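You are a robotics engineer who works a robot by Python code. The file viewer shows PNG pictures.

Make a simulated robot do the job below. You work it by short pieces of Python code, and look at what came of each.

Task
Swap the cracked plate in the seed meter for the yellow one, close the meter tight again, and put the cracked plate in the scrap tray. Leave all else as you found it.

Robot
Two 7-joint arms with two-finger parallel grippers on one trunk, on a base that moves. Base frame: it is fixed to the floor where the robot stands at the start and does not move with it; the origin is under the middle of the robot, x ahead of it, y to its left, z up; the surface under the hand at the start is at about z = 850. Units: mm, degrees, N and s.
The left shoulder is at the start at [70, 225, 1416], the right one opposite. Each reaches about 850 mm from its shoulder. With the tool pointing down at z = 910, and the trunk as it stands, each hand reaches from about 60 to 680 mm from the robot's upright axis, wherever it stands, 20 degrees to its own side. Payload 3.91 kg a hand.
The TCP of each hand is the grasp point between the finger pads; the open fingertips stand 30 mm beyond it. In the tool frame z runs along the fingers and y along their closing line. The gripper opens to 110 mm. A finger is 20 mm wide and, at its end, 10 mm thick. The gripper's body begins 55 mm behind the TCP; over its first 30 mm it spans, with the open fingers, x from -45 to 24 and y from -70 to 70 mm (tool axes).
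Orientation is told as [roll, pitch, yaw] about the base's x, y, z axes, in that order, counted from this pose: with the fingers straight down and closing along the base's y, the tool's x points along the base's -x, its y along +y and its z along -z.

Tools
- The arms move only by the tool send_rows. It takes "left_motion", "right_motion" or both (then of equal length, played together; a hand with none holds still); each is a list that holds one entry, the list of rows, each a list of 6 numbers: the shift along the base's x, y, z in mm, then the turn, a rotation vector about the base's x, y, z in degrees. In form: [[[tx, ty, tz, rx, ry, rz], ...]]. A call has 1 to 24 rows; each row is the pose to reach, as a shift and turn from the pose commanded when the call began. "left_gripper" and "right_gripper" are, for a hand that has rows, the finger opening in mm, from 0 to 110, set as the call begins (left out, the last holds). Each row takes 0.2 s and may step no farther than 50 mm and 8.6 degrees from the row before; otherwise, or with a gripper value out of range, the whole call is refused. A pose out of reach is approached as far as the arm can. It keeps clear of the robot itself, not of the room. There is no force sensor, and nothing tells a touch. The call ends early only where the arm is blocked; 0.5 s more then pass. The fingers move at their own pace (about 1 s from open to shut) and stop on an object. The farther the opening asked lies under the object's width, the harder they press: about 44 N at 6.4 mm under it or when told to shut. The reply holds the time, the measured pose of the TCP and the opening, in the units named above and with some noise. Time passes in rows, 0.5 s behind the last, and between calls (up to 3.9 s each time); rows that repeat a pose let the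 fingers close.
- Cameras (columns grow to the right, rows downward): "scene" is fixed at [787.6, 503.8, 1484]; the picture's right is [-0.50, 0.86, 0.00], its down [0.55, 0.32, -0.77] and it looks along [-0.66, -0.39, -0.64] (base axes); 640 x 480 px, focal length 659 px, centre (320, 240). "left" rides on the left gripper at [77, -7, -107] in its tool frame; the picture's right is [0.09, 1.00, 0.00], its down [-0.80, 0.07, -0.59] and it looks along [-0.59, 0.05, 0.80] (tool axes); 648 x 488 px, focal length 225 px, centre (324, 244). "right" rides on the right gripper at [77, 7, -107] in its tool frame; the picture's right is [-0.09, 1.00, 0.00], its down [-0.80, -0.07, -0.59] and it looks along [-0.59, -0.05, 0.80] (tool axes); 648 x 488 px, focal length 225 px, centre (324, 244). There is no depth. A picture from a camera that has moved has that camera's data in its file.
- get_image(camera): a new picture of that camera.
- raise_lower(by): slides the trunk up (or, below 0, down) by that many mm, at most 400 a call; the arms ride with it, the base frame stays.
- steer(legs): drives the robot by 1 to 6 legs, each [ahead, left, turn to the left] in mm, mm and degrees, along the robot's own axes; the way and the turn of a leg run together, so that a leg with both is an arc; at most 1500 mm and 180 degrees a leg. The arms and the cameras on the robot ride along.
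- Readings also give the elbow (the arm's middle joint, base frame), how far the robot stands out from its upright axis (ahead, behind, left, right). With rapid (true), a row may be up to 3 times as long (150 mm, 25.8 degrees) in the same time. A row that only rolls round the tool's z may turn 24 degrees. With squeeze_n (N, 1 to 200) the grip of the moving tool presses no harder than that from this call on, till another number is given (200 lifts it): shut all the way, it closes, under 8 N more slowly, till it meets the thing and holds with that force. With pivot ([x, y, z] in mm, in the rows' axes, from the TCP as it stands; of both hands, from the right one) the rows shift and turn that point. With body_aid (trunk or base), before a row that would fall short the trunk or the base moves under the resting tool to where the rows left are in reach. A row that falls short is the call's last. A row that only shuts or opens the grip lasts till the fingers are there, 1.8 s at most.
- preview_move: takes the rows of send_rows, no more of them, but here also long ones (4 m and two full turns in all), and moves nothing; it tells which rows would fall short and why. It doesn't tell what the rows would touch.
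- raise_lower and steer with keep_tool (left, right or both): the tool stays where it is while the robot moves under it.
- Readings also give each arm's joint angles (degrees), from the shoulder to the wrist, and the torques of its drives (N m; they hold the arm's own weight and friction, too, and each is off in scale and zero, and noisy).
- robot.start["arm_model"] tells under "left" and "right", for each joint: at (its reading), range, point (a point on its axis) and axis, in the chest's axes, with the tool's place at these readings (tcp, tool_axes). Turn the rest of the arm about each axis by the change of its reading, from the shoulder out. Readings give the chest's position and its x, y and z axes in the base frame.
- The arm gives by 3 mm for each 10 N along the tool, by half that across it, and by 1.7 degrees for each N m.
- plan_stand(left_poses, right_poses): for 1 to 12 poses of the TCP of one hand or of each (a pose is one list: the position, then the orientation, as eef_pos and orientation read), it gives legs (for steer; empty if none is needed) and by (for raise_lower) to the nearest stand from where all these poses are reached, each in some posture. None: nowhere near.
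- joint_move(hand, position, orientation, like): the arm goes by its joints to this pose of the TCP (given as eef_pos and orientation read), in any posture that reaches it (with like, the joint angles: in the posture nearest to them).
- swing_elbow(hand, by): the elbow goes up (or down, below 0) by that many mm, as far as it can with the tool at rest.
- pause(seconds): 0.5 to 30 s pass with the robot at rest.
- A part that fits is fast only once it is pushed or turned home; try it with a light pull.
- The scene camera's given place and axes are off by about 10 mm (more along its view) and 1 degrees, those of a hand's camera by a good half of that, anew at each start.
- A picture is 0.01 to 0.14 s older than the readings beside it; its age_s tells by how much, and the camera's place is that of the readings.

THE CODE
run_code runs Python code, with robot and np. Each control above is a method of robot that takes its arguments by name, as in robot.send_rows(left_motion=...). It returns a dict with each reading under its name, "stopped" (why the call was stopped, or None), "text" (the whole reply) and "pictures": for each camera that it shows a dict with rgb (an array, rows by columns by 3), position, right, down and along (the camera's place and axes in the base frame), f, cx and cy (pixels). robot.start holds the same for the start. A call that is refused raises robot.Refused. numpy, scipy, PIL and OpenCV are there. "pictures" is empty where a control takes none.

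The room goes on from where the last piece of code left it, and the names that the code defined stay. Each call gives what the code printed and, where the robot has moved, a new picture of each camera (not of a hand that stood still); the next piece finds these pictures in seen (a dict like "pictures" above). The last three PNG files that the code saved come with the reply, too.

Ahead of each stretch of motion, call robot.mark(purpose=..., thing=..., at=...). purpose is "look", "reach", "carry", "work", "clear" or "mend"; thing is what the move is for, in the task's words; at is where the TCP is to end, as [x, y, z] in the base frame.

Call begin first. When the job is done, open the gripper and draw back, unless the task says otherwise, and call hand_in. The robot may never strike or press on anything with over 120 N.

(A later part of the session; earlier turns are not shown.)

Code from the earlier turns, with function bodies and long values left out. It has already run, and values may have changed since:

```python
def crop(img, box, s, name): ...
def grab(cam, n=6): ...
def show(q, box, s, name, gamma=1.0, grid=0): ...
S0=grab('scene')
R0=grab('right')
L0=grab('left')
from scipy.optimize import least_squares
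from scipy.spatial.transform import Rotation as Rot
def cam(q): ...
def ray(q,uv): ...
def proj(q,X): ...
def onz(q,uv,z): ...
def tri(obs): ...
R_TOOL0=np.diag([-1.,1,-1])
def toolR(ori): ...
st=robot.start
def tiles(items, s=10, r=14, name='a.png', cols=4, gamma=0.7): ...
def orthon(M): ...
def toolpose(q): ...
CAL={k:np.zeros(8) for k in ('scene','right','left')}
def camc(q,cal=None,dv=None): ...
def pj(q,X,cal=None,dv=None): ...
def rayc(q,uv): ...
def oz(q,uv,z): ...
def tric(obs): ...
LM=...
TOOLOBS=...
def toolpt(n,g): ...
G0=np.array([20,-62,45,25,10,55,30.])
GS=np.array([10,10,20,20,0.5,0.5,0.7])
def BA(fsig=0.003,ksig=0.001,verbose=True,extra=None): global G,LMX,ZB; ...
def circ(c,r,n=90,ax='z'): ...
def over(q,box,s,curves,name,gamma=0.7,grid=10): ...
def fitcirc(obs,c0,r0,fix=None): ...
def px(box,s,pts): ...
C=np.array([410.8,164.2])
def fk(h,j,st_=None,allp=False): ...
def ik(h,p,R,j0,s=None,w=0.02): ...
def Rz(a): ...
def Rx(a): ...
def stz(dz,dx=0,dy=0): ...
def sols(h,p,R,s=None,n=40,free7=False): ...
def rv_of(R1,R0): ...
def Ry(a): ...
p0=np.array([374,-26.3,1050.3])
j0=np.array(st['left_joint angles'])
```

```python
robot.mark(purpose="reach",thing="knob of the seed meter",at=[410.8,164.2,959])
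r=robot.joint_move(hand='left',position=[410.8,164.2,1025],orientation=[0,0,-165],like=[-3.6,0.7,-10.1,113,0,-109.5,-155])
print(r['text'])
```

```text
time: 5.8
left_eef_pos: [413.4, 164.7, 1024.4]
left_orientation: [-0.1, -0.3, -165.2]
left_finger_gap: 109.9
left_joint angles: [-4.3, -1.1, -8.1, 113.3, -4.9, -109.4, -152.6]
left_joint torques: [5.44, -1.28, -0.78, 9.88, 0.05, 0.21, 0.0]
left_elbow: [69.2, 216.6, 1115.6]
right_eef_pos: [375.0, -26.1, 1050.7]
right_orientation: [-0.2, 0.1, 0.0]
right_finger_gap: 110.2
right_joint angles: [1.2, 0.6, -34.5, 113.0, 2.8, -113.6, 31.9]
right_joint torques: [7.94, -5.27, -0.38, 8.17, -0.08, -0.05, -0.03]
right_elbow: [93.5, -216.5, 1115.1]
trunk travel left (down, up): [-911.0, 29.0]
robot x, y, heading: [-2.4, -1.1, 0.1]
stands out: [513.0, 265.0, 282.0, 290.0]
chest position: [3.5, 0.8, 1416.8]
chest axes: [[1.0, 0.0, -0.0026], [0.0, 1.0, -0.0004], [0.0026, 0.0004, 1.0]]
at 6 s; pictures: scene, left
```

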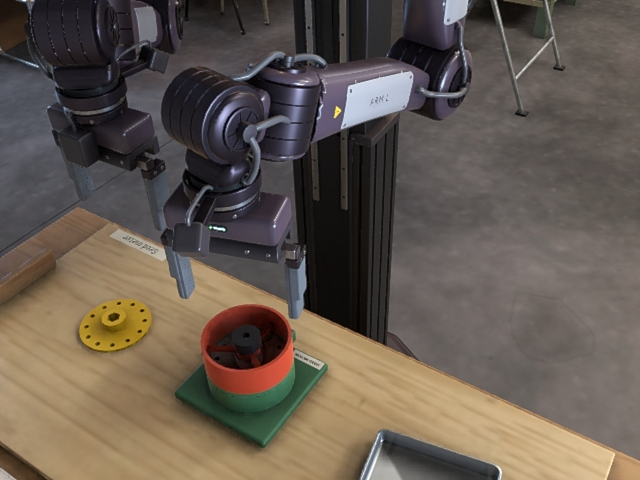

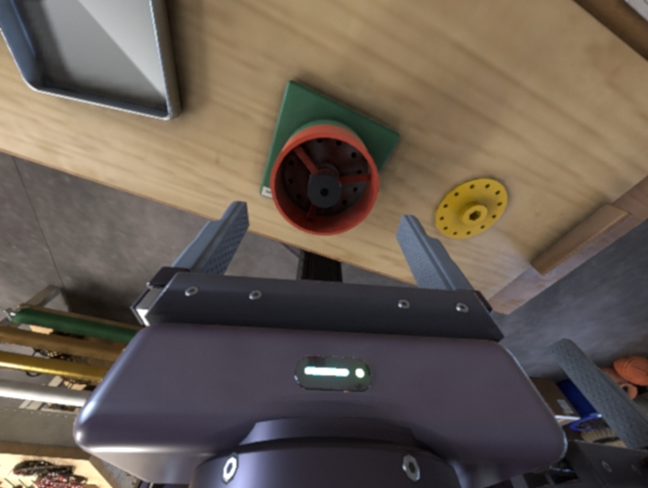

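```python
def G_(c,n=6):
    q=grab(c,n); q['cam']=c; return q
L1=G_('left'); S1=G_('scene',3)
def tp(q):
    p,Rt=toolpose(q); return p,Rot.from_matrix(Rt@R_TOOL0).as_euler('xyz',degrees=True)
print(tp(L1), tp(G_('right',1)))
over(L1,(250,70,420,250),6,[circ([*C,939.5],49.5),circ([*C,939.5],45.6),circ([*C,942],15.8)],'a.png',0.5)
print(pj(L1,LMX['knob']),pj(L1,LMX['yhub']))
p,Rt=toolpose(L1)
tiles([(L1,pj(L1,LMX['knob'])),(L1,pj(L1,LMX['yhub'])),(L1,pj(L1,LMX['labelc1'])),(L1,pj(L1,LMX['b7']))]+[(L1,pj(L1,p+Rt@toolpt(n,G))) for n in ('s0','s3','f-+','f++')]+[(S1,pj(S1,p+Rt@toolpt(n,G))) for n in ('f-+','f--','f++','f+-')],name='b.png',gamma=0.5)
```

```text
(array([ 414.21,  164.38, 1024.28]), array([  -0.03,   -0.29, -165.2 ])) (array([ 374.05,  -27.9 , 1050.83]), array([-0.14,  0.14,  0.04]))
[324.09 193.91] [475.41 215.83]
at 6 s; pictures: a.png, b.png
```

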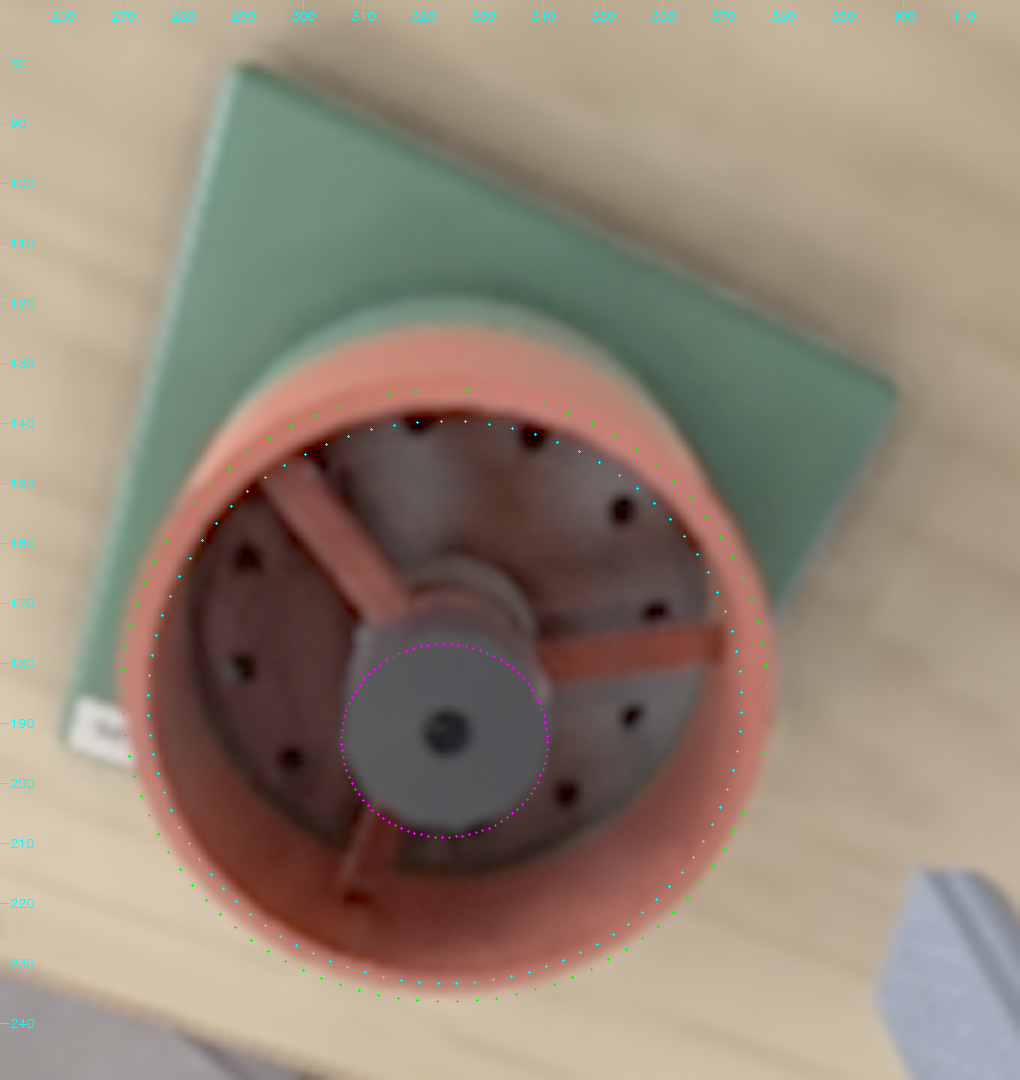

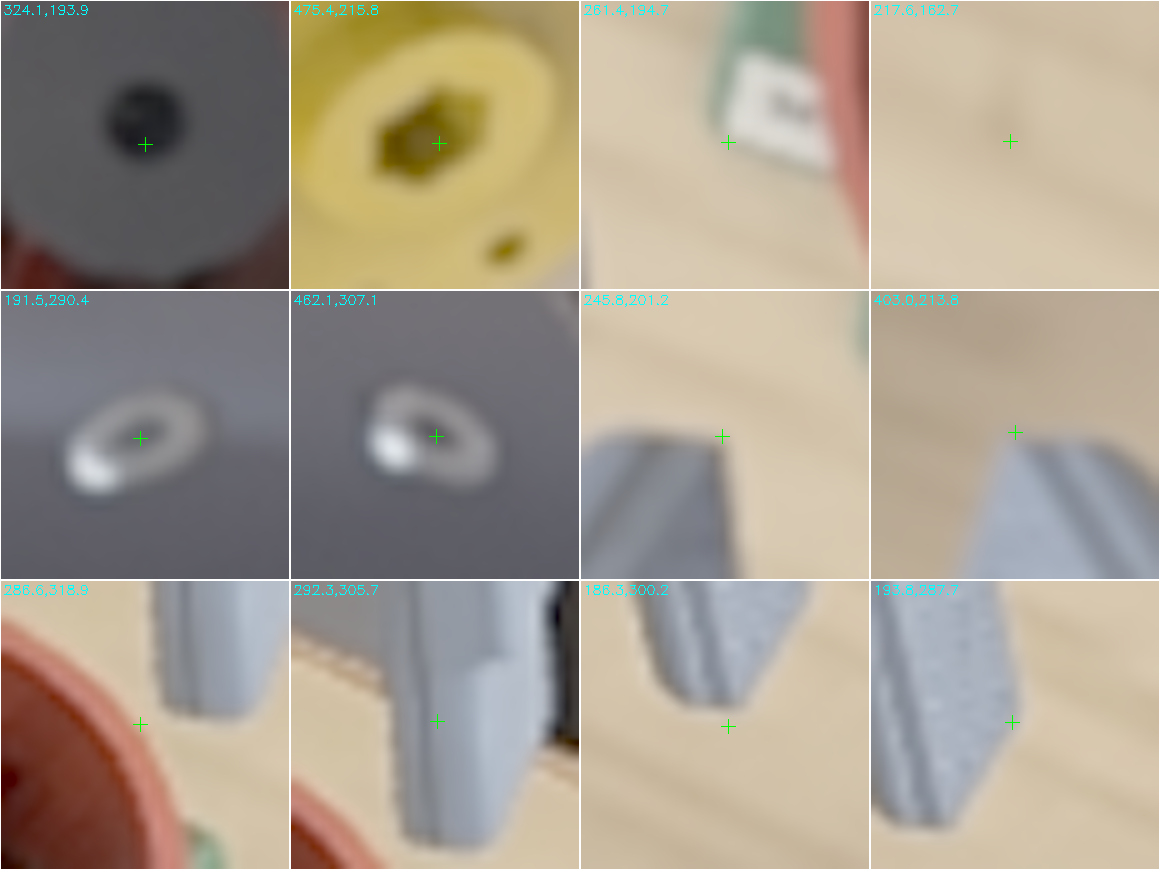

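```python
def BA(fsig=0.003,ksig=0.001,verbose=True):
    global G,LMX,ZB
    names=list(LM); views=[]
    for q in [q for o in LM.values() for q,_ in o]+[h for _,h,_,_ in TOOLOBS]:
        if q['cam']!='scene' and not any(q is v for v in views): views.append(q)
    vi={id(v):i for i,v in enumerate(views)}
    x0=np.concatenate([CAL['scene'],CAL['right'],CAL['left'],G0,[857],np.zeros(6*len(views))]+[tric(LM[n])[0] for n in names])
    o=32+6*len(views)
    def res(x):
        cal={'scene':x[:8],'right':x[8:16],'left':x[16:24]}; g=x[24:31]; zb=x[31]
        dv=x[32:o].reshape(-1,6); r=[]
        for i,n in enumerate(names):
            X=x[o+3*i:o+3*i+3]
            for q,uv in LM[n]: r.append((pj(q,X,cal,dv[vi[id(q)]] if id(q) in vi else None)-uv)/0.5)
            if n[0]=='b' and n[1:].isdigit(): r.append([(X[2]-zb)/0.5])
        for q,h,n,uv in TOOLOBS:
            p,Rt=toolpose(h); X=p+Rt@toolpt(n,g)
            if q is not h:
                d=dv[vi[id(h)]]; c=np.array(h['position']); X=c+d[:3]+Rot.from_rotvec(d[3:],degrees=True).apply(X-c)
            r.append((pj(q,X,cal)-uv)/(0.5 if q is h else 0.7))
        r.append(x[:8]/[10,10,15,1,1,1,fsig,ksig])
        for k in (8,16): r.append(x[k:k+8]/[6,6,10,.7,.7,.7,fsig,ksig])
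        r.append((g-G0)/GS); r.append((dv/[.7,.7,.7,.1,.1,.1]).ravel())
        return np.concatenate(r)
    s=least_squares(res,x0,loss='soft_l1',f_scale=2)
    x=s.x; CAL.update(scene=x[:8],right=x[8:16],left=x[16:24]); G=x[24:31]; ZB=x[31]
    LMX={n:x[o+3*i:o+3*i+3] for i,n in enumerate(names)}
    DV=x[32:o].reshape(-1,6)
    for v,d in zip(views,DV): v['dv']=d
    if verbose:
        print('cost',s.cost,len(s.fun))
        for k in CAL: print(k,np.round(CAL[k],2).tolist())
        print(G,ZB); print(DV)
        for n in names: print(n,LMX[n],[np.round(pj(q,LMX[n],None,q.get('dv'))-uv,1).tolist() for q,uv in LM[n]])
LM['knob'].append((L1,(324.1,191.6))); LM['yhub'].append((L1,(474.7,215.1))); LM['labelc1'].append((L1,(261.0,193.7))); LM['b7'].append((L1,(216.7,160.3)))
TOOLOBS=[o for o in TOOLOBS if not (o[0] is L0 and o[2] in('f-+','f--'))]
TOOLOBS+=[(L1,L1,'f-+',(245.7,201.6)),(L1,L1,'f++',(402.4,214.4)),(S1,L1,'f++',(186.8,298.3)),(S1,L1,'f+-',(194.5,287.3)),(S1,L1,'f-+',(289.3,315.0))]
BA()
```

```text
cost 23.09095993130939 164
scene [-6.87, -3.88, 7.05, 0.05, -1.06, 1.17, 0.0, 0.0]
right [-1.05, 1.76, 10.47, 0.01, 0.26, 0.26, -0.0, -0.0]
left [0.36, -0.43, -7.77, 0.48, -0.24, -0.11, 0.0, -0.0]
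[ 24.92 -64.47  44.07  24.16   9.44  55.5   30.02] 856.5626771270684
[[ 0.29  0.06 -0.26  0.02  0.01  0.01]
 [ 0.64  0.05 -0.08  0.01 -0.04 -0.02]
 [-1.09 -0.07  0.33 -0.    0.04  0.05]]
knob [411.36 164.04 941.48] [[0.3, 0.1], [-0.2, 0.3], [0.0, -0.1], [-0.0, 0.2]]
yhub [421.13 -44.59 873.16] [[0.2, -0.1], [-0.1, 0.0], [0.0, -0.1]]
labelc1 [352.56 228.27 869.11] [[0.3, 0.1], [-0.0, -0.4], [-0.6, 0.4], [0.0, -0.4]]
labelc2 [364.14 227.62 868.9 ] [[-0.4, 0.3], [0.2, 0.1], [0.0, -0.4]]
b1 [ 269.91 -184.92  856.67] [[0.1, -0.2], [-0.3, 0.3]]
b2 [ 289.99 -186.17  856.6 ] [[0.2, -0.3], [-0.5, -0.0]]
b3 [274.6  -75.09 856.57] [[0.1, -0.1], [-0.2, 0.1]]
b4 [294.8  -76.08 856.58] [[-0.1, 0.0], [0.1, 0.0]]
b5 [299.3  550.29 856.43] [[-0.0, -0.2], [0.2, 0.2]]
b6 [ 265.76 -208.23  856.41] [[0.7, -0.3], [-0.2, 0.4]]
tab [ 249.92 -297.24  845.8 ] [[0.1, 0.1], [-0.1, 0.1]]
b7 [370.14 288.5  856.68] [[-0.0, 0.1], [0.4, 0.1], [0.2, 0.3]]
at 6 s; pictures: none, as the robot has not moved
```

```python
from scipy.spatial.transform import Slerp
C=np.array([411.3,164.1])
def oncyl(q,uv,r,far=True):
    p,d=rayc(q,uv); a=d[:2]@d[:2]; b=2*d[:2]@(p[:2]-C); c=(p[:2]-C)@(p[:2]-C)-r*r
    t=(-b+(1 if far else -1)*np.sqrt(b*b-4*a*c))/(2*a); return p+t*d
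print('spoke ends',oncyl(S0,(206.8,345),45.6),oncyl(R0,(532.5,200.5),45.6),oncyl(L1,(308.5,218.5),45.6))
CMD={'left':[np.array([413.2,164.4,1024.6]),Rz(-165.1)@R_TOOL0],'right':[np.array([374.5,-26.4,1050.7]),R_TOOL0.copy()]}
LAST={}
def ease(n):
    t=np.arange(1,n+1)/n
    return 0.5*t+0.5*(t*t*(3-2*t))
def line(h,p,R=None,n=10,start=None,ez=True):
    p0,R0_=start or CMD[h]; R=R0_ if R is None else R; rv=Rot.from_matrix(orthon(R@R0_.T)).as_rotvec()
    return [(p0+(np.array(p,float)-p0)*f,Rot.from_rotvec(rv*f).as_matrix()@R0_) for f in (ease(n) if ez else np.arange(1,n+1)/n)]
def rows_of(h,poses):
    p0,R0_=CMD[h]; return [[[*map(float,p-p0),*map(float,rv_of(R,R0_))] for p,R in poses]]
def brief(r,hs=('left','right')):
    print('t',r.get('time'),'stopped',r['stopped'],{k:v for k,v in r.items() if 'short' in k or 'block' in k})
    for h in hs:
        print(h,r[h+'_eef_pos'],r[h+'_orientation'],'gap',r[h+'_finger_gap'],'| cmd',CMD[h][0],Rot.from_matrix(CMD[h][1]@R_TOOL0).as_euler('xyz',degrees=True))
        print('   j',r[h+'_joint angles'],'tq',r[h+'_joint torques'])
def go(left=None,right=None,lg=None,rg=None,quiet=False,pre=False,**kw):
    n=max(len(left or []),len(right or [])); a={}
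    for h,ps,g in (('left',left,lg),('right',right,rg)):
        if ps:
            ps=list(ps)+[ps[-1]]*(n-len(ps)); a[h+'_motion']=rows_of(h,ps)
            if g is not None and not pre: a[h+'_gripper']=g
    if pre: 
        t=robot.preview_move(**a)['text']; print(t); return t
    r=robot.send_rows(**a,**kw)
    for h,ps in (('left',left),('right',right)):
        if ps: CMD[h]=[ps[-1][0].copy(),ps[-1][1].copy()]
    LAST.clear(); LAST.update(r)
    if r['stopped']: print(r['text'])
    if not quiet: brief(r,[h for h,ps in (('left',left),('right',right)) if ps])
    return r
RB=Rz(87.5)@Ry(-45)@R_TOOL0
UB=np.array([np.cos(np.radians(-92.5)),np.sin(np.radians(-92.5)),0])
def btn(r,z=888): return np.array([*C,z])+UB*r-RB@np.array([-10,0,30.])
print(btn(76))
Lp=line('left',[*C,960],n=15); Rp=line('right',btn(76),RB,n=15)
t=go(Lp,Rp,pre=True)
if 'every row is in reach' in t:
    robot.mark(purpose="reach",thing="knob and lock button of the seed meter",at=[*C,960])
    r=go(Lp,Rp,lg=48,rg=0)
```

```text
spoke ends [432.45 123.7  923.35] [435.4  202.81 920.95] [365.74 166.1  914.87]
[406.75  59.91 902.14]
right hand would fall short: row 7 (row 7: the arm would meet the robot's body; short by 8.0 mm and 4.0 degrees; another posture of the arm reaches the last pose; with body_aid the robot looks for a place from which the rows are in reach)
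at 6 s; pictures: scene
```

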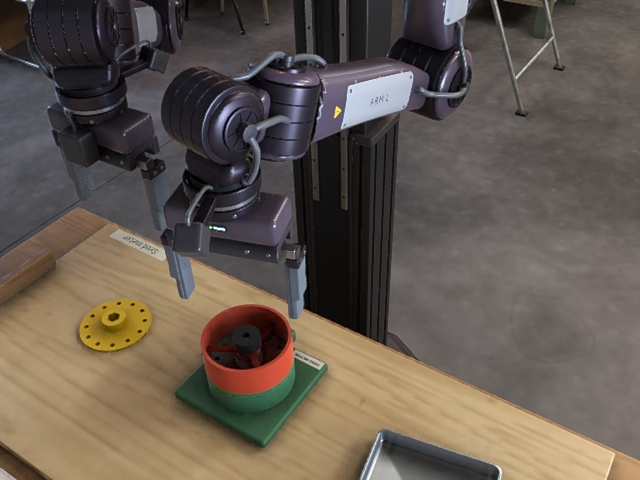

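```python
def rpath(pa,pb,n,rev=False):
    out=[]
    for f in ease(n):
        g=1-f if rev else f
        out.append((pa+(pb-pa)*f,Rz(87.5*g**1.15)@Ry(-45*(1-(1-g)**2))@R_TOOL0))
    return out
def maxstep(h,ps):
    a=[CMD[h]]+list(ps)
    return max(np.linalg.norm(b[0]-c[0]) for b,c in zip(a,a[1:])),max(np.linalg.norm(rv_of(b[1],c[1])) for b,c in zip(a,a[1:]))
Lp=line('left',[*C,959.5],n=16); Rp=rpath(CMD['right'][0],btn(76),16)
print(maxstep('right',Rp))
t=go(Lp,Rp,pre=True)
if 'every row is in reach' in t:
    robot.mark(purpose="reach",thing="knob and lock button of the seed meter",at=[*C,959.5])
    r=go(Lp,Rp,lg=48,rg=0)
```

```text
(np.float64(13.614646697001637), np.float64(7.932420344071431))
every row is in reach
t 10.2 stopped None {}
left [409.6, 164.1, 959.9] [0.0, 0.2, -165.0] gap 48.0 | cmd [411.3 164.1 959.5] [   0.     0.  -165.1]
   j [-7.0, 0.3, -8.4, 105.7, -6.0, -98.6, -150.9] tq [5.1, -1.08, -0.28, 10.74, -0.01, 0.12, -0.02]
right [406.7, 60.3, 904.1] [0.2, -44.9, 87.3] gap 0.2 | cmd [406.75  59.91 902.14] [  0.  -45.   87.5]
   j [15.0, 14.8, -39.6, 76.7, -55.0, -22.2, 5.0] tq [11.18, -1.8, 2.63, 8.43, 0.03, 0.58, -0.02]
at 10 s; pictures: scene, right, left
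```

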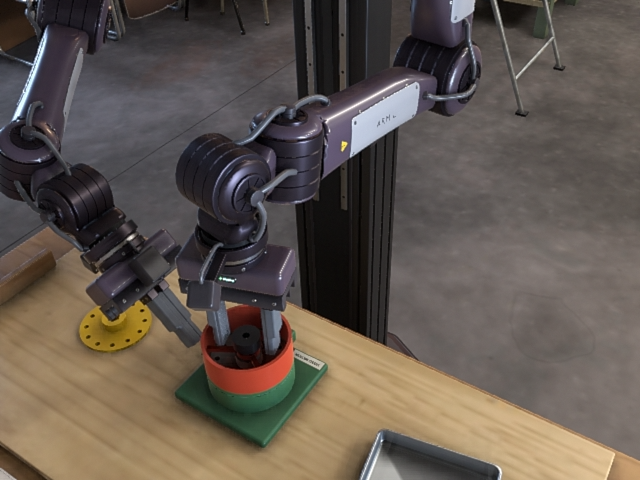

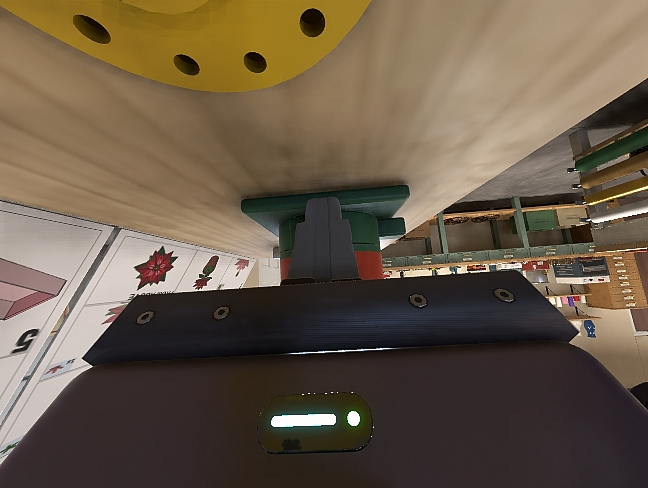

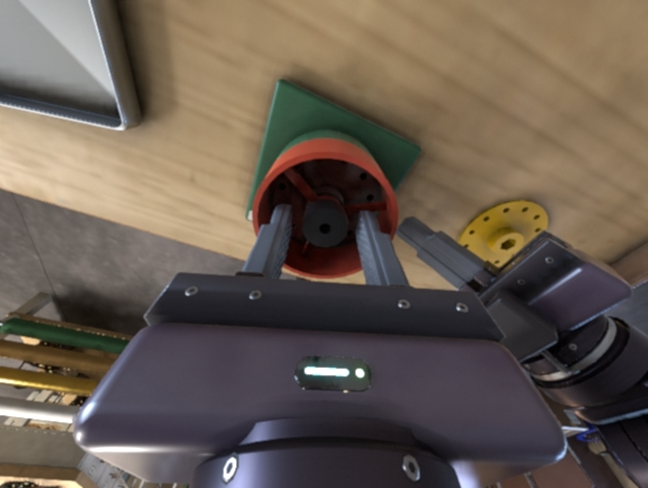

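```python
L2=G_('left'); S2=G_('scene',4); R2=G_('right',4)
print(tp(L2),tp(R2))
BT=np.array([*C,885.5])+UB*64.5
cv=[circ([*C,939],49.5),circ([*C,941.5],15.8),circ(BT,14,ax=UB)]
over(L2,(240,140,440,290),6,cv,'a.png',0.5)
over(S2,(160,290,310,420),7,cv,'b.png',0.6)
over(R2,(230,170,420,290),6,cv,'c.png',0.6)
def intool(q,uv,z):
    p,Rt=toolpose(q); o,d=rayc(q,uv); o=Rt.T@(o-p); d=Rt.T@d; return o+d*(z-o[2])/d[2]
print(intool(L2,(325,228.3),18))
```

```text
(array([411.24, 164.04, 959.87]), array([  -0.07,    0.09, -165.05])) (array([405.81,  59.37, 902.98]), array([  0.01, -44.78,  87.38]))
Traceback (most recent call last):
  File "code22", line 5, in <module>
    cv=[circ([*C,939],49.5),circ([*C,941.5],15.8),circ(BT,14,ax=UB)]
                                                  ~~~~^^^^^^^^^^^^^
  File "code10", line 6, in circ
    if ax=='z': return c+r*np.stack([np.cos(t),np.sin(t),0*t],1)
       ^^^^^^^
ValueError: The truth value of an array with more than one element is ambiguous. Use a.any() or a.all()
at 10 s; pictures: none, as the robot has not moved
```

```python
def circ(c,r,n=90,ax=None):
    t=np.linspace(0,2*np.pi,n); c=np.asarray(c,float)
    if ax is None: return c+r*np.stack([np.cos(t),np.sin(t),0*t],1)
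    a=np.asarray(ax,float);a=a/np.linalg.norm(a);u=np.cross(a,[0,0,1]);u/=np.linalg.norm(u);v=np.cross(a,u)
    return c+r*(np.cos(t)[:,None]*u+np.sin(t)[:,None]*v)
cv=[circ([*C,939],49.5),circ([*C,941.5],15.8),circ(BT,14,ax=UB)]
over(L2,(240,140,440,290),6,cv,'a.png',0.5)
over(S2,(160,290,310,420),7,cv,'b.png',0.6)
over(R2,(230,170,420,290),6,cv,'c.png',0.6)
def intool(q,uv,z):
    p,Rt=toolpose(q); o,d=rayc(q,uv); o=Rt.T@(o-p); d=Rt.T@d; return o+d*(z-o[2])/d[2]
print(intool(L2,(325,228.3),18))
```

```text
[ 0.09  0.49 18.  ]
at 10 s; pictures: a.png, b.png, c.png
```

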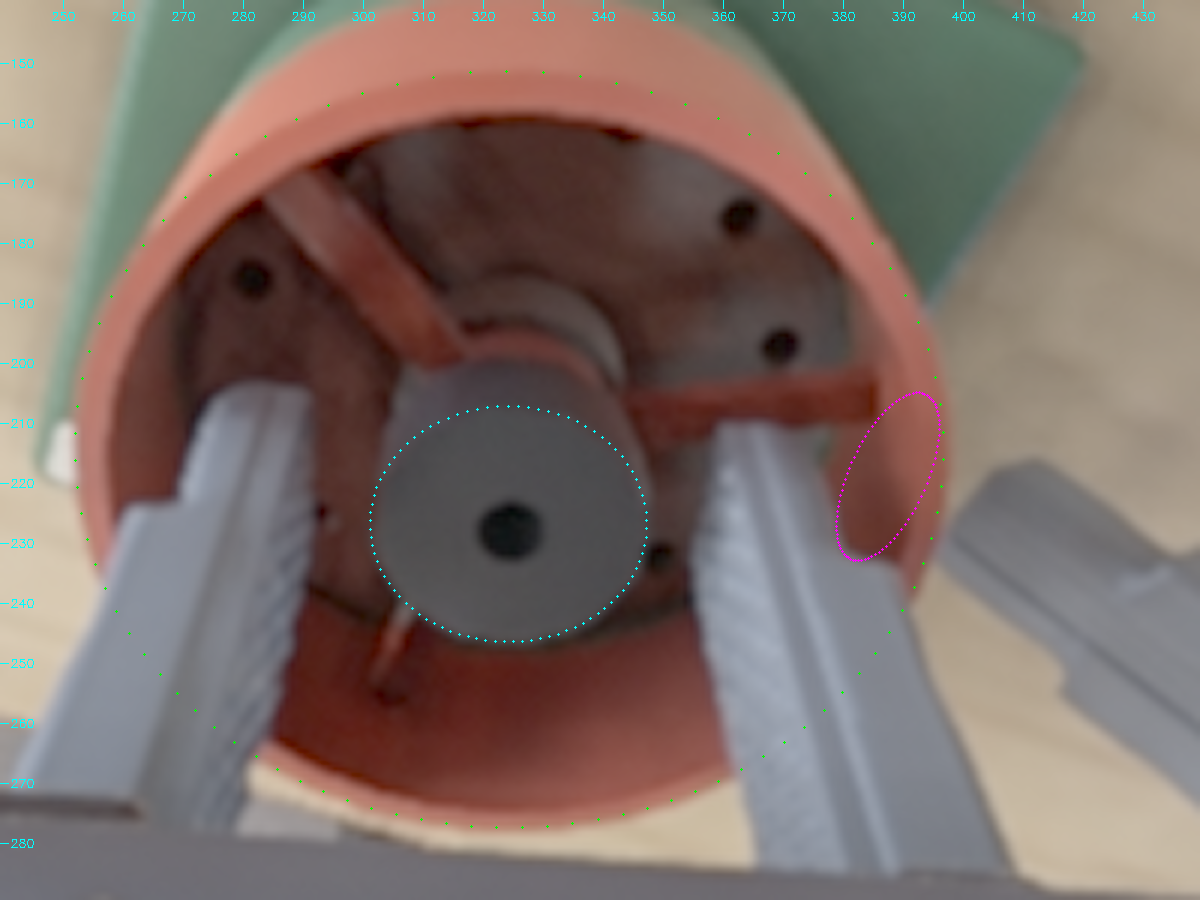

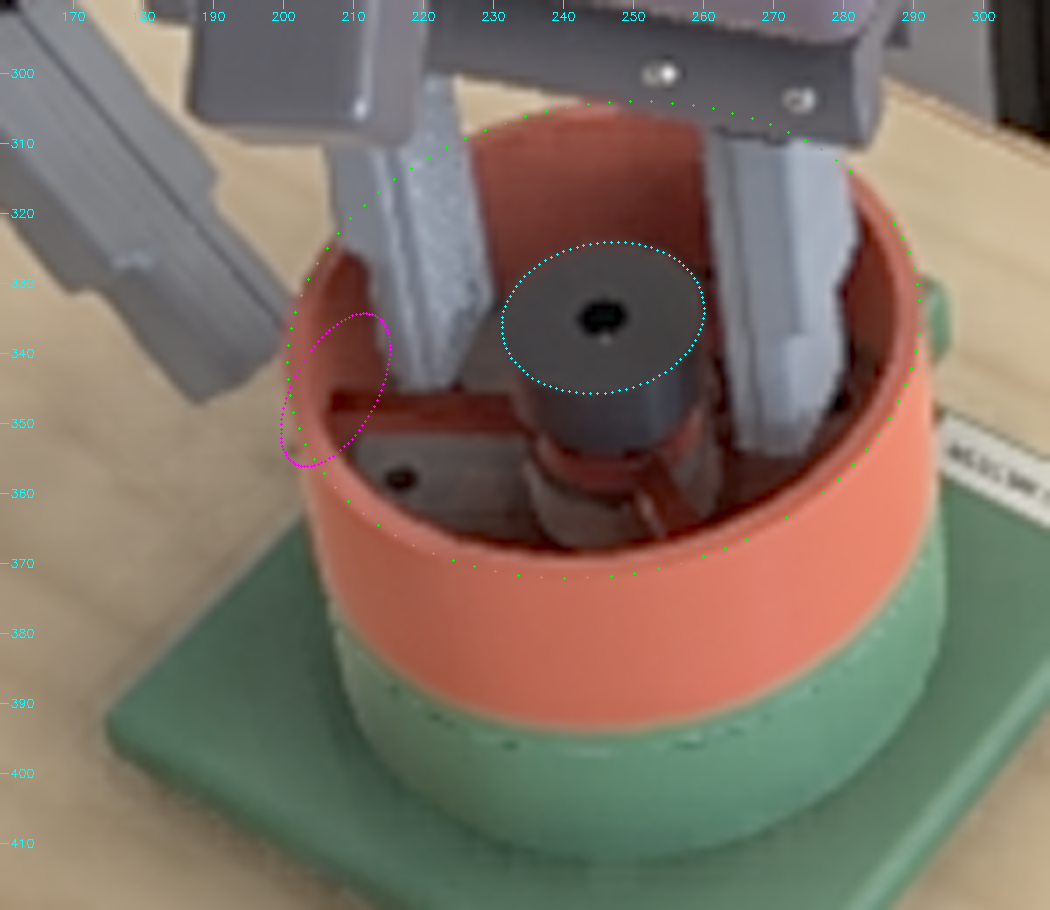

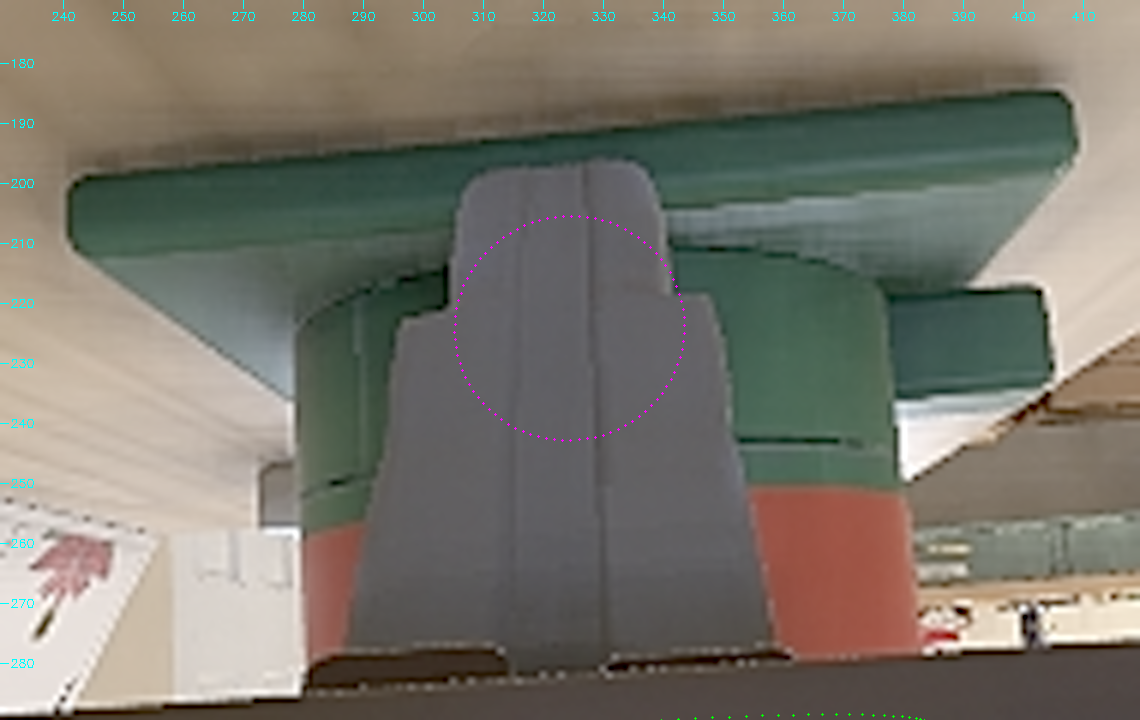

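```python
tq0=np.array(LAST['right_joint torques'])
robot.mark(purpose="work",thing="lock button of the seed meter",at=btn(58.5).tolist())
r=go(line('left',CMD['left'][0],n=7),line('right',btn(58.5,887.5),n=7),lg=0)
L3=G_('left'); S3=G_('scene',4); R3=G_('right',4)
print(tp(L3),tp(R3))
def edge(q):
    p,Rt=toolpose(q); e=p+Rt@np.array([-10,0,30.]); return (e-[*C,0])@UB,e[2]
print(edge(R2),edge(R3))
over(S3,(160,290,310,420),7,cv,'b.png',0.6)
over(R3,(230,170,420,290),6,cv,'c.png',0.6)
```

```text
t 11.7 stopped None {}
left [409.8, 165.3, 961.6] [-0.1, -0.1, -164.9] gap 29.2 | cmd [411.3 164.1 959.5] [   0.     0.  -165.1]
   j [-6.8, 0.3, -8.3, 105.6, -5.9, -98.8, -150.8] tq [4.87, -3.11, -1.52, 9.91, -0.29, 0.37, -0.19]
right [407.1, 72.0, 902.7] [0.3, -44.6, 87.1] gap 0.2 | cmd [407.51  77.4  901.64] [  0.  -45.   87.5]
   j [15.8, 13.0, -40.6, 75.1, -53.9, -23.1, 4.8] tq [11.01, -7.97, 0.84, 9.76, 0.36, 1.41, 0.05]
(array([411.46, 163.9 , 960.33]), array([  -0.17,   -0.04, -164.84])) (array([407.37,  72.77, 901.69]), array([  0.23, -44.57,  87.13]))
(np.float64(76.64065687999161), np.float64(888.7244567106787)) (np.float64(63.23629740516141), np.float64(887.3345435309616))
at 12 s; pictures: scene, right, left, b.png, c.png
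```

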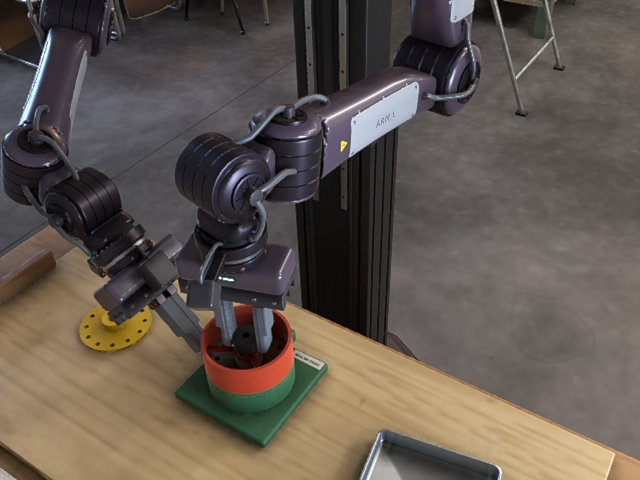

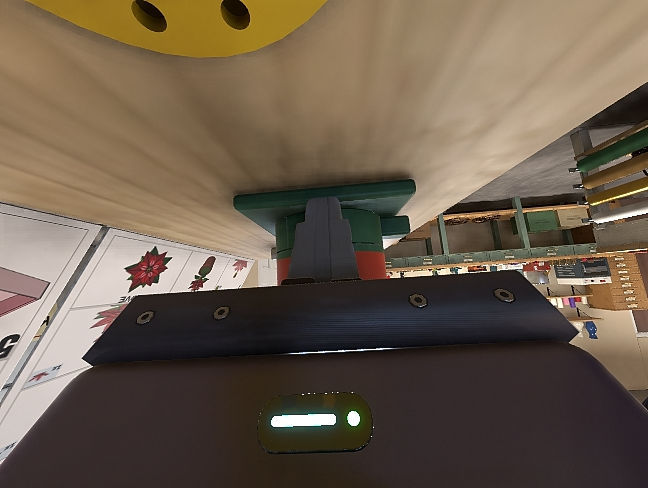

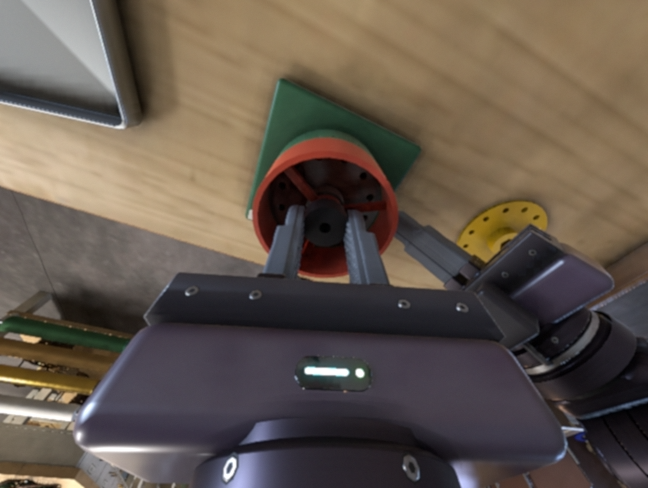

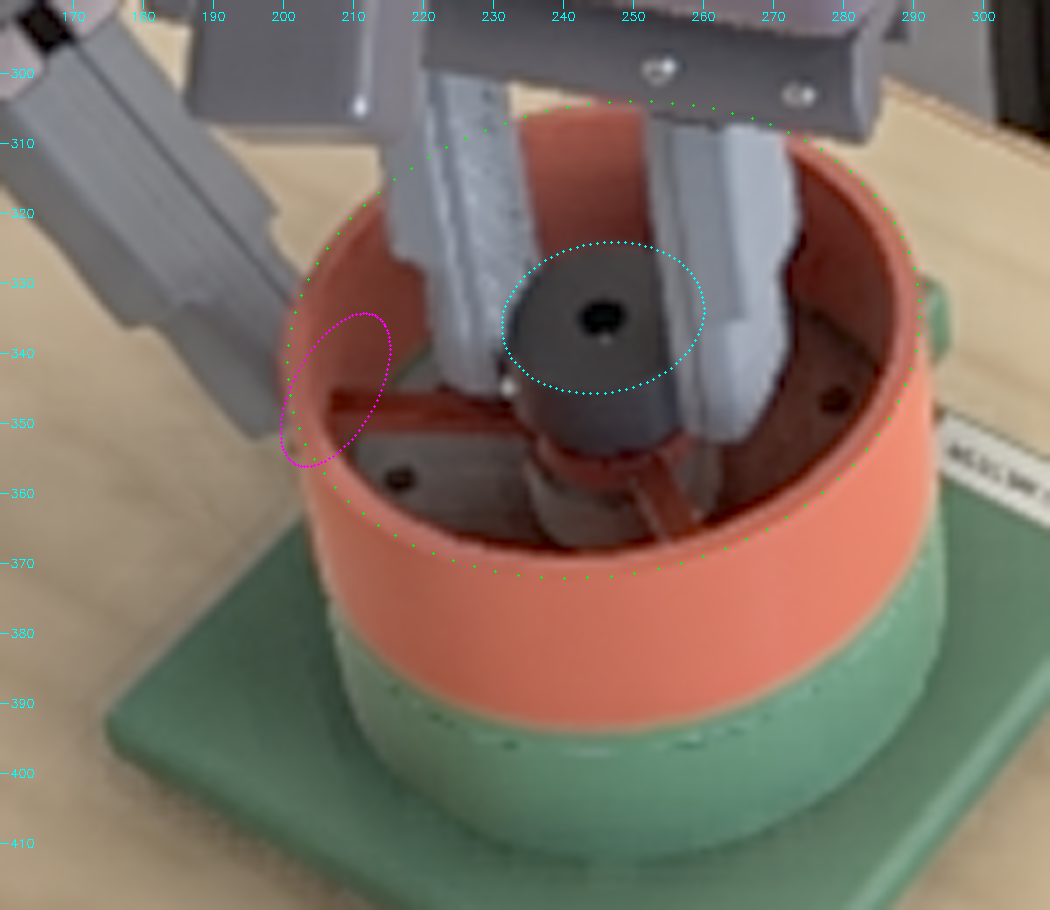

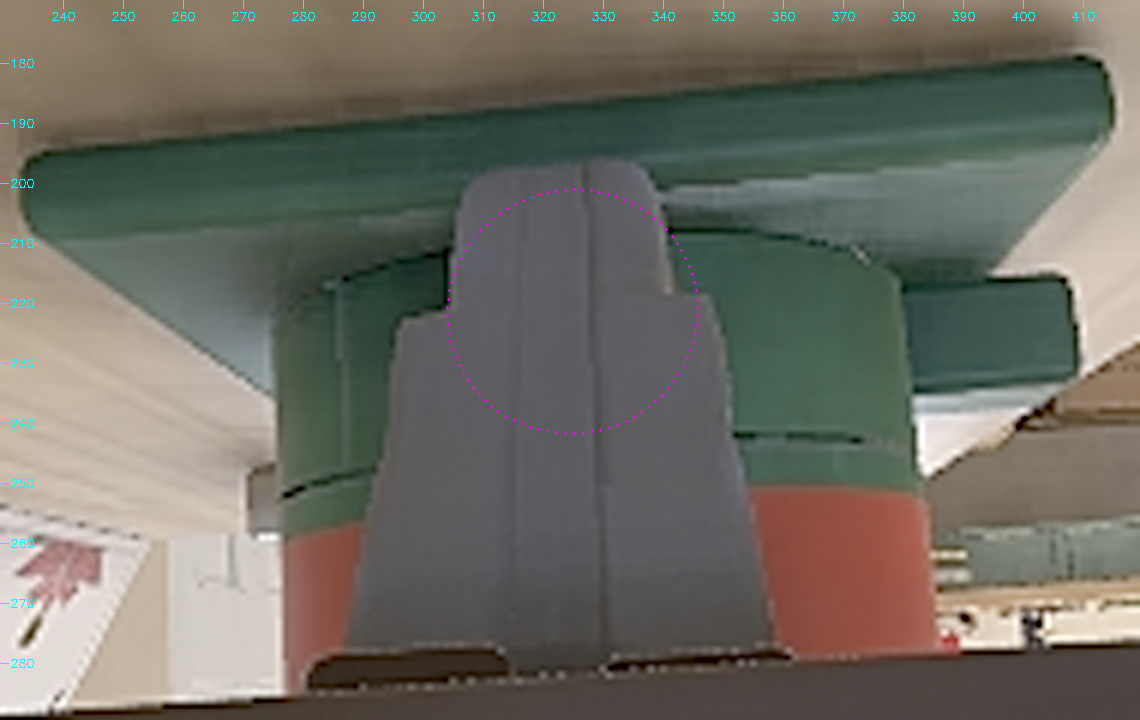

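```python
def yawof(h): return Rot.from_matrix(CMD[h][1]@R_TOOL0).as_euler('xyz',degrees=True)[2]
def twist(h,ang,n,dz=0,ez=False):
    p0,R0_=CMD[h]; fs=ease(n) if ez else np.arange(1,n+1)/n
    return [(p0+np.array([0,0,dz*f]),Rz(ang*f)@R0_) for f in fs]
robot.mark(purpose="work",thing="knob of the seed meter",at=[*C,959.5])
r=go(twist('left',70,10))
brief(r,['right'])
L4=G_('left'); S4=G_('scene',4); R4=G_('right',2)
print(tp(L4),edge(R4))
over(S4,(160,290,310,420),7,[],'b.png',0.6)
over(L4,(240,140,440,290),6,[],'a.png',0.5)
```

```text
t 14.1 stopped None {}
left [410.5, 164.4, 960.1] [0.0, 0.2, -95.3] gap 28.4 | cmd [411.3 164.1 959.5] [  0.    0.  -95.1]
   j [-4.9, 5.7, -17.9, 105.0, 23.7, -99.2, -100.3] tq [3.59, -1.97, -1.41, 9.29, 0.01, -1.05, 0.05]
t 14.1 stopped None {}
right [407.1, 72.0, 902.7] [0.3, -44.5, 87.2] gap 0.2 | cmd [407.51  77.4  901.64] [  0.  -45.   87.5]
   j [15.7, 13.1, -40.6, 75.3, -54.0, -23.2, 4.9] tq [11.52, -7.45, 1.23, 9.37, 0.52, 1.42, 0.01]
(array([411.97, 163.23, 961.02]), array([  0.11,   0.14, -95.31])) (np.float64(63.13512181926777), np.float64(887.3557569874417))
at 14 s; pictures: scene, left, b.png, a.png
```

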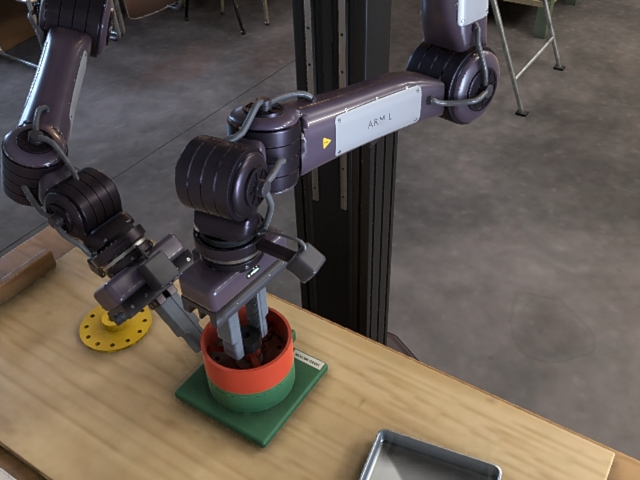

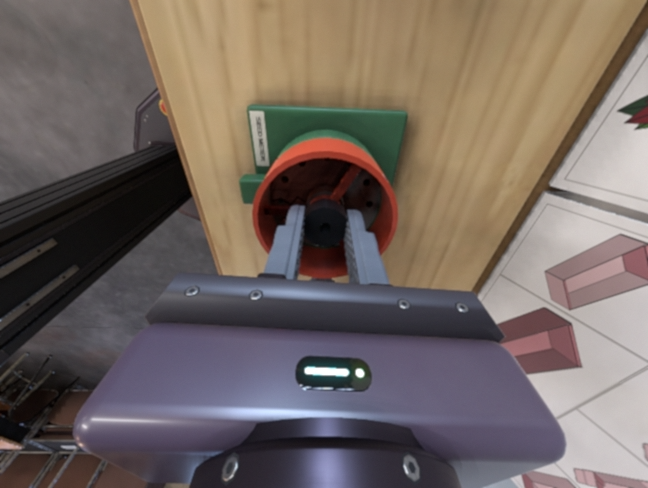

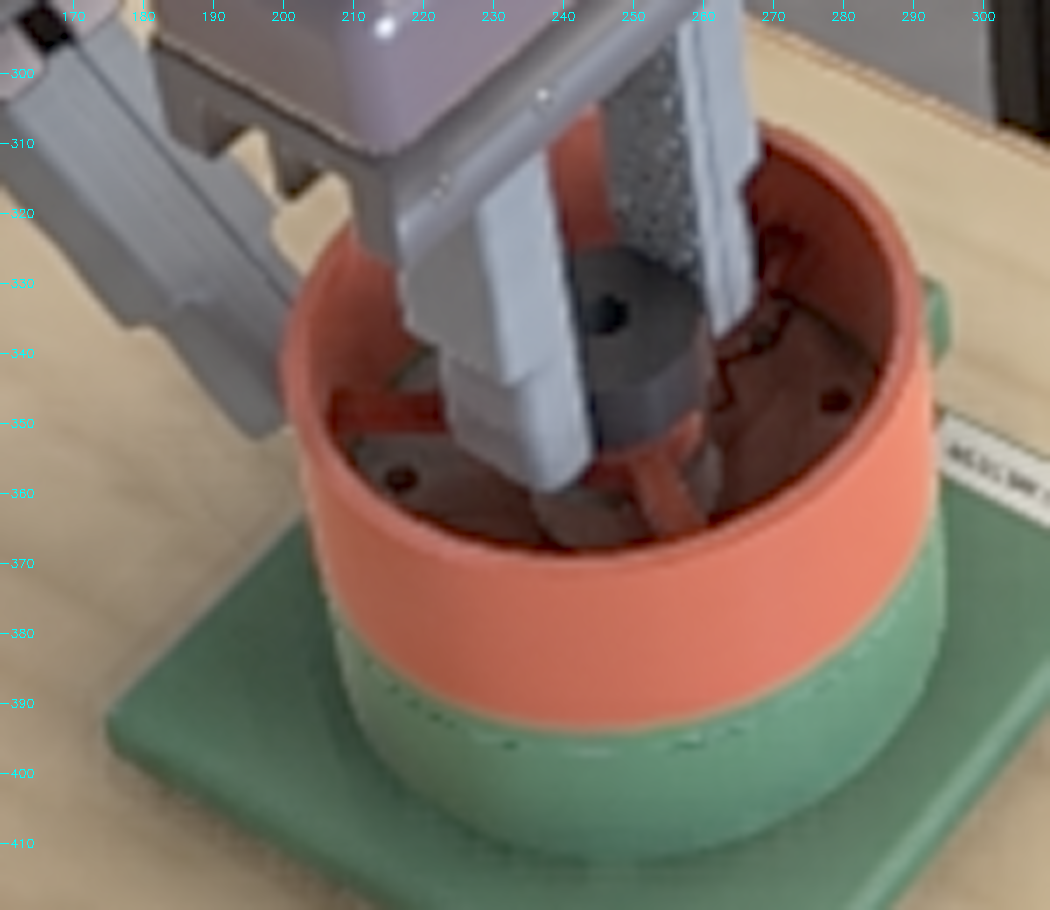

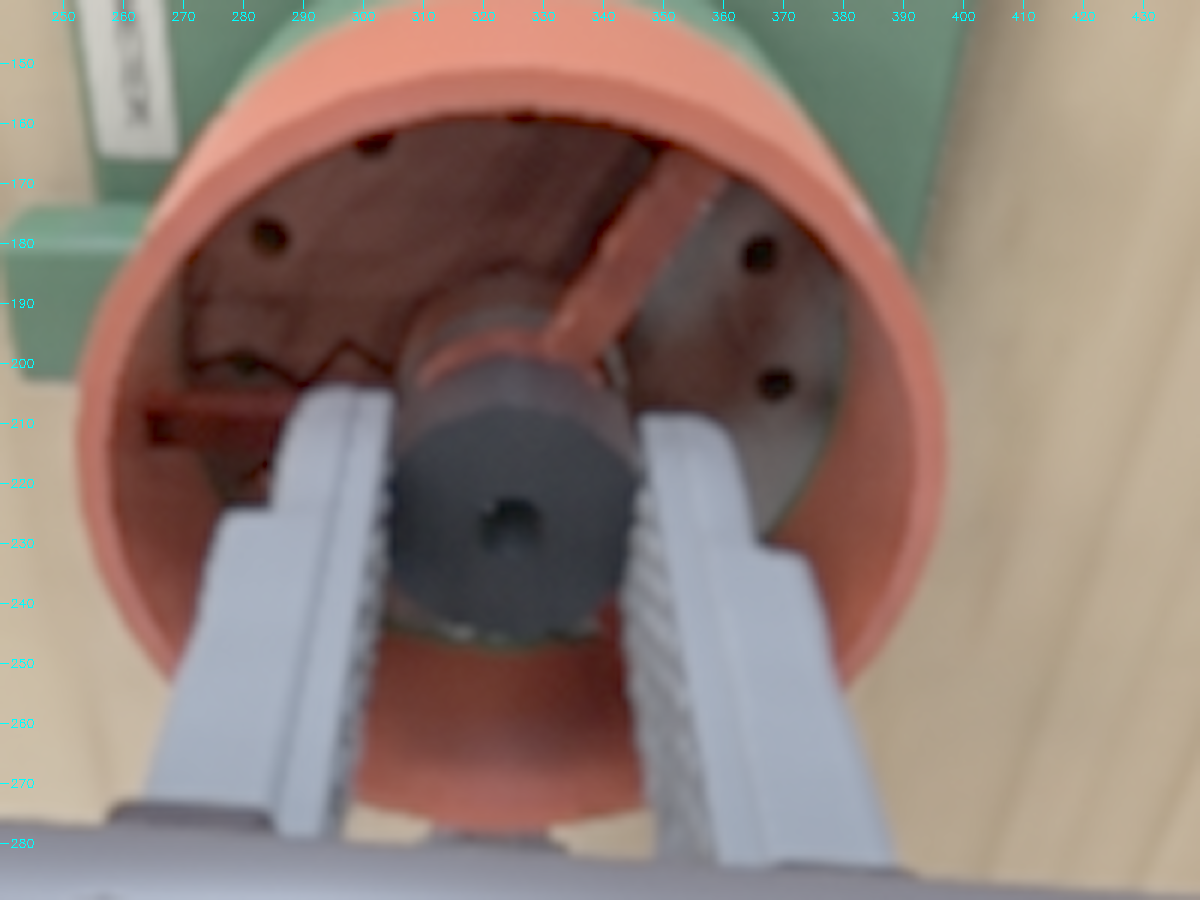

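```python
Lp=twist('left',250,14,dz=1.5)
print(maxstep('left',Lp))
t=go(Lp,pre=True)
if 'every row is in reach' in t:
    try:
        r=go(Lp)
    except robot.Refused as e:
        print('refused',e); r=go(twist('left',250,14))
    brief(r,['right'])
    L5=G_('left'); S5=G_('scene',4); R5=G_('right',2)
    print(tp(L5),edge(R5))
    over(S5,(160,290,310,420),7,[],'b.png',0.6)
    over(L5,(240,140,440,290),6,[],'a.png',0.5)
```

```text
(np.float64(0.10714285714288962), np.float64(17.857142857142904))
left hand would fall short: row 5, 6, 7, 8, 9, 10, 11, 12, 13 (row 5: the arm would meet the robot's body; short by 0.0 mm and 16.0 degrees; another posture of the arm reaches the last pose; with body_aid the robot looks for a place from which the rows are in reach)
at 14 s; pictures: scene
```

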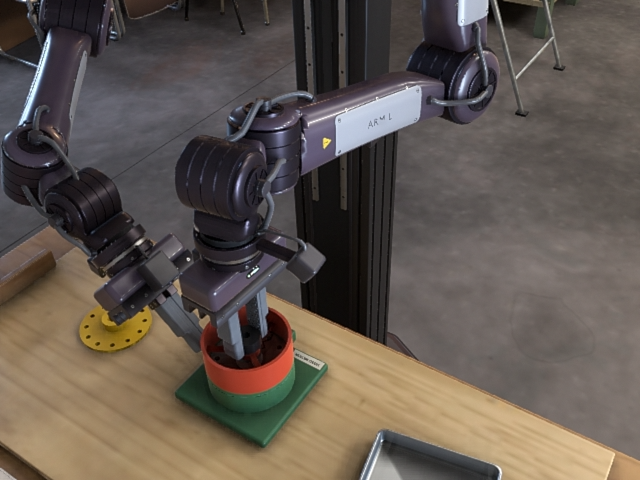

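```python
def pv(left=None,right=None):
    n=max(len(left or []),len(right or [])); a={}
    for h,ps in (('left',left),('right',right)):
        if ps: a[h+'_motion']=rows_of(h,list(ps)+[ps[-1]]*(n-len(ps)))
    return robot.preview_move(**a)['text'][:260]
p,R_=CMD['left']
def spin(p,R_,a0,a1,n): return [(p,Rz(a)@R_) for a in np.linspace(a0,a1,n)]
print('away +y',pv(spin(p+[0,120,0],R_,0,250,14)))
print('right away',pv(spin(p,R_,0,250,14),[(CMD['right'][0]+[0,-100,20],CMD['right'][1])]))
print('lower',pv(spin(p+[0,150,-60],R_,0,250,14)))
print('fine',pv(spin(p,R_,10,240,24)))
```

```text
away +y left hand would fall short: row 6, 7, 8, 9, 10, 11, 12, 13, 14 (row 6: the arm would meet the robot's body; short by 0.0 mm and 3.0 degrees; another posture of the arm reaches the last pose; with body_aid the robot looks for a place from which the rows are in 
right away left hand would fall short: row 5, 6, 7, 8, 9, 10, 11, 12, 13 (row 5: the arm would meet the robot's body; short by 0.0 mm and 4.0 degrees; another posture of the arm reaches the last pose; with body_aid the robot looks for a place from which the rows are in r
lower left hand would fall short: row 11, 12 (row 11: joint 5, 7 at its end (1 is at the shoulder); short by 1.0 mm and 28.0 degrees; another posture of the arm reaches the last pose; with body_aid the robot looks for a place from which the rows are in reach)
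fine left hand would fall short: row 8, 9, 10, 11, 12, 13, 14, 15, 16, 17, 18, 19, 20, 21, 22, 23, 24 (row 8: the arm would meet the robot's body; short by 1.0 mm and 7.0 degrees; another posture of the arm reaches the last pose; with body_aid the robot looks for a
at 14 s; pictures: scene
```

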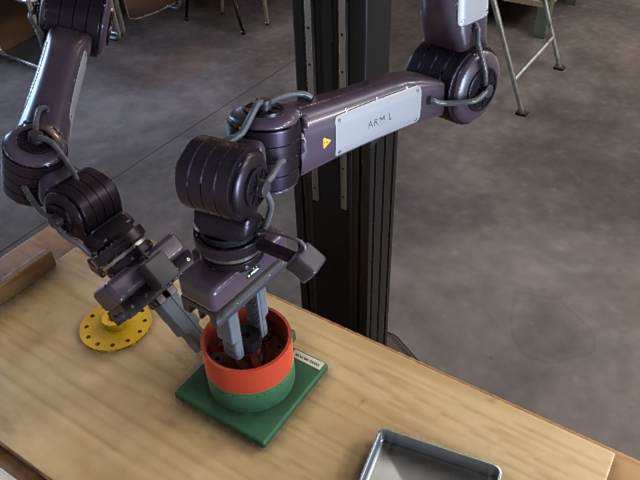

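```python
def rows_of(h,poses):
    p0,R0_=CMD[h]; out=[]; prev=np.zeros(3)
    for p,R in poses:
        v=rv_of(R,R0_); a=np.linalg.norm(v)
        if a>1e-6:
            c=[v*(a+360*k)/a for k in (-1,0,1)]; v=min(c,key=lambda x:np.linalg.norm(x-prev))
        prev=v; out.append([*map(float,p-p0),*map(float,v)])
    return [out]
for dz in (-10,-20,-28,-40,-60):
    print(dz,pv(spin(p+[0,0,dz],R_,0,260,20),[(CMD['right'][0]+[0,0,dz],CMD['right'][1])]))
print('back',pv(spin(p,R_,0,-140,15)))
```

```text
-10 left hand would fall short: row 7, 8, 9, 10, 11, 12, 13, 14, 15, 16, 17, 18, 19, 20 (row 7: the arm would meet the robot's body; short by 0.0 mm and 4.0 degrees; another posture of the arm reaches the last pose; with body_aid the robot looks for a place from w
-20 left hand would fall short: row 8, 9, 10, 11, 12, 13, 14, 15, 16, 17, 18, 19, 20 (row 8: the arm would meet the robot's body; short by 1.0 mm and 12.0 degrees; another posture of the arm reaches the last pose; with body_aid the robot looks for a place from whi
-28 every row is in reach
-40 every row is in reach
-60 every row is in reach
back left hand would fall short: row 14, 15 (row 14: the arm would meet the robot's body; short by 0.0 mm and 9.0 degrees; another posture of the arm reaches the last pose; with body_aid the robot looks for a place from which the rows are in reach)
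at 14 s; pictures: scene
```

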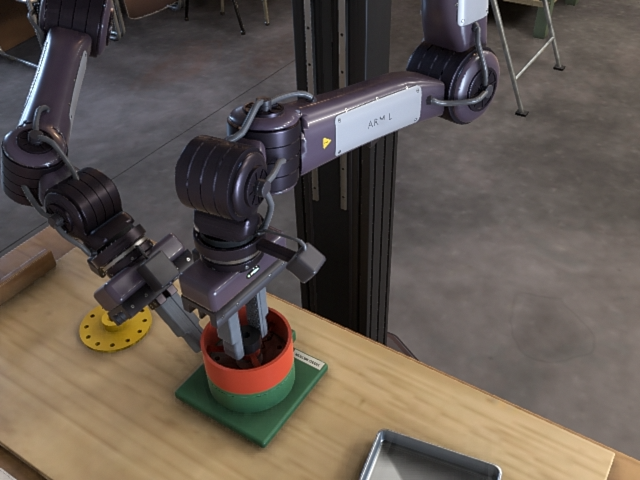

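```python
for dx,dz in ((0,-25),(0,-22),(40,-17),(70,-17),(100,-17),(130,-17)):
    d=np.array([dx,0,dz])
    print(dx,dz,pv(spin(p+d,R_,0,260,20),[(CMD['right'][0]+[dx,0,-29],CMD['right'][1])])[:170])
```

```text
0 -25 left hand would fall short: row 8, 9, 10, 11, 12, 13, 14, 15, 16, 17, 18, 19, 20 (row 8: the arm would meet the robot's body; short by 1.0 mm and 9.0 degrees; another pos
0 -22 left hand would fall short: row 8, 9, 10, 11, 12, 13, 14, 15, 16, 17, 18, 19, 20 (row 8: the arm would meet the robot's body; short by 0.0 mm and 11.0 degrees; another po
40 -17 left hand would fall short: row 8, 9, 10, 11, 12, 13, 14, 15, 16, 17, 18, 19, 20 (row 8: the arm would meet the robot's body; short by 1.0 mm and 9.0 degrees; another pos
70 -17 left hand would fall short: row 9, 10, 11, 12, 13, 14, 15, 16, 17, 18, 19, 20 (row 9: the arm would meet the robot's body; short by 1.0 mm and 16.0 degrees; another postu
100 -17 every row is in reach
130 -17 every row is in reach
at 14 s; pictures: scene
```

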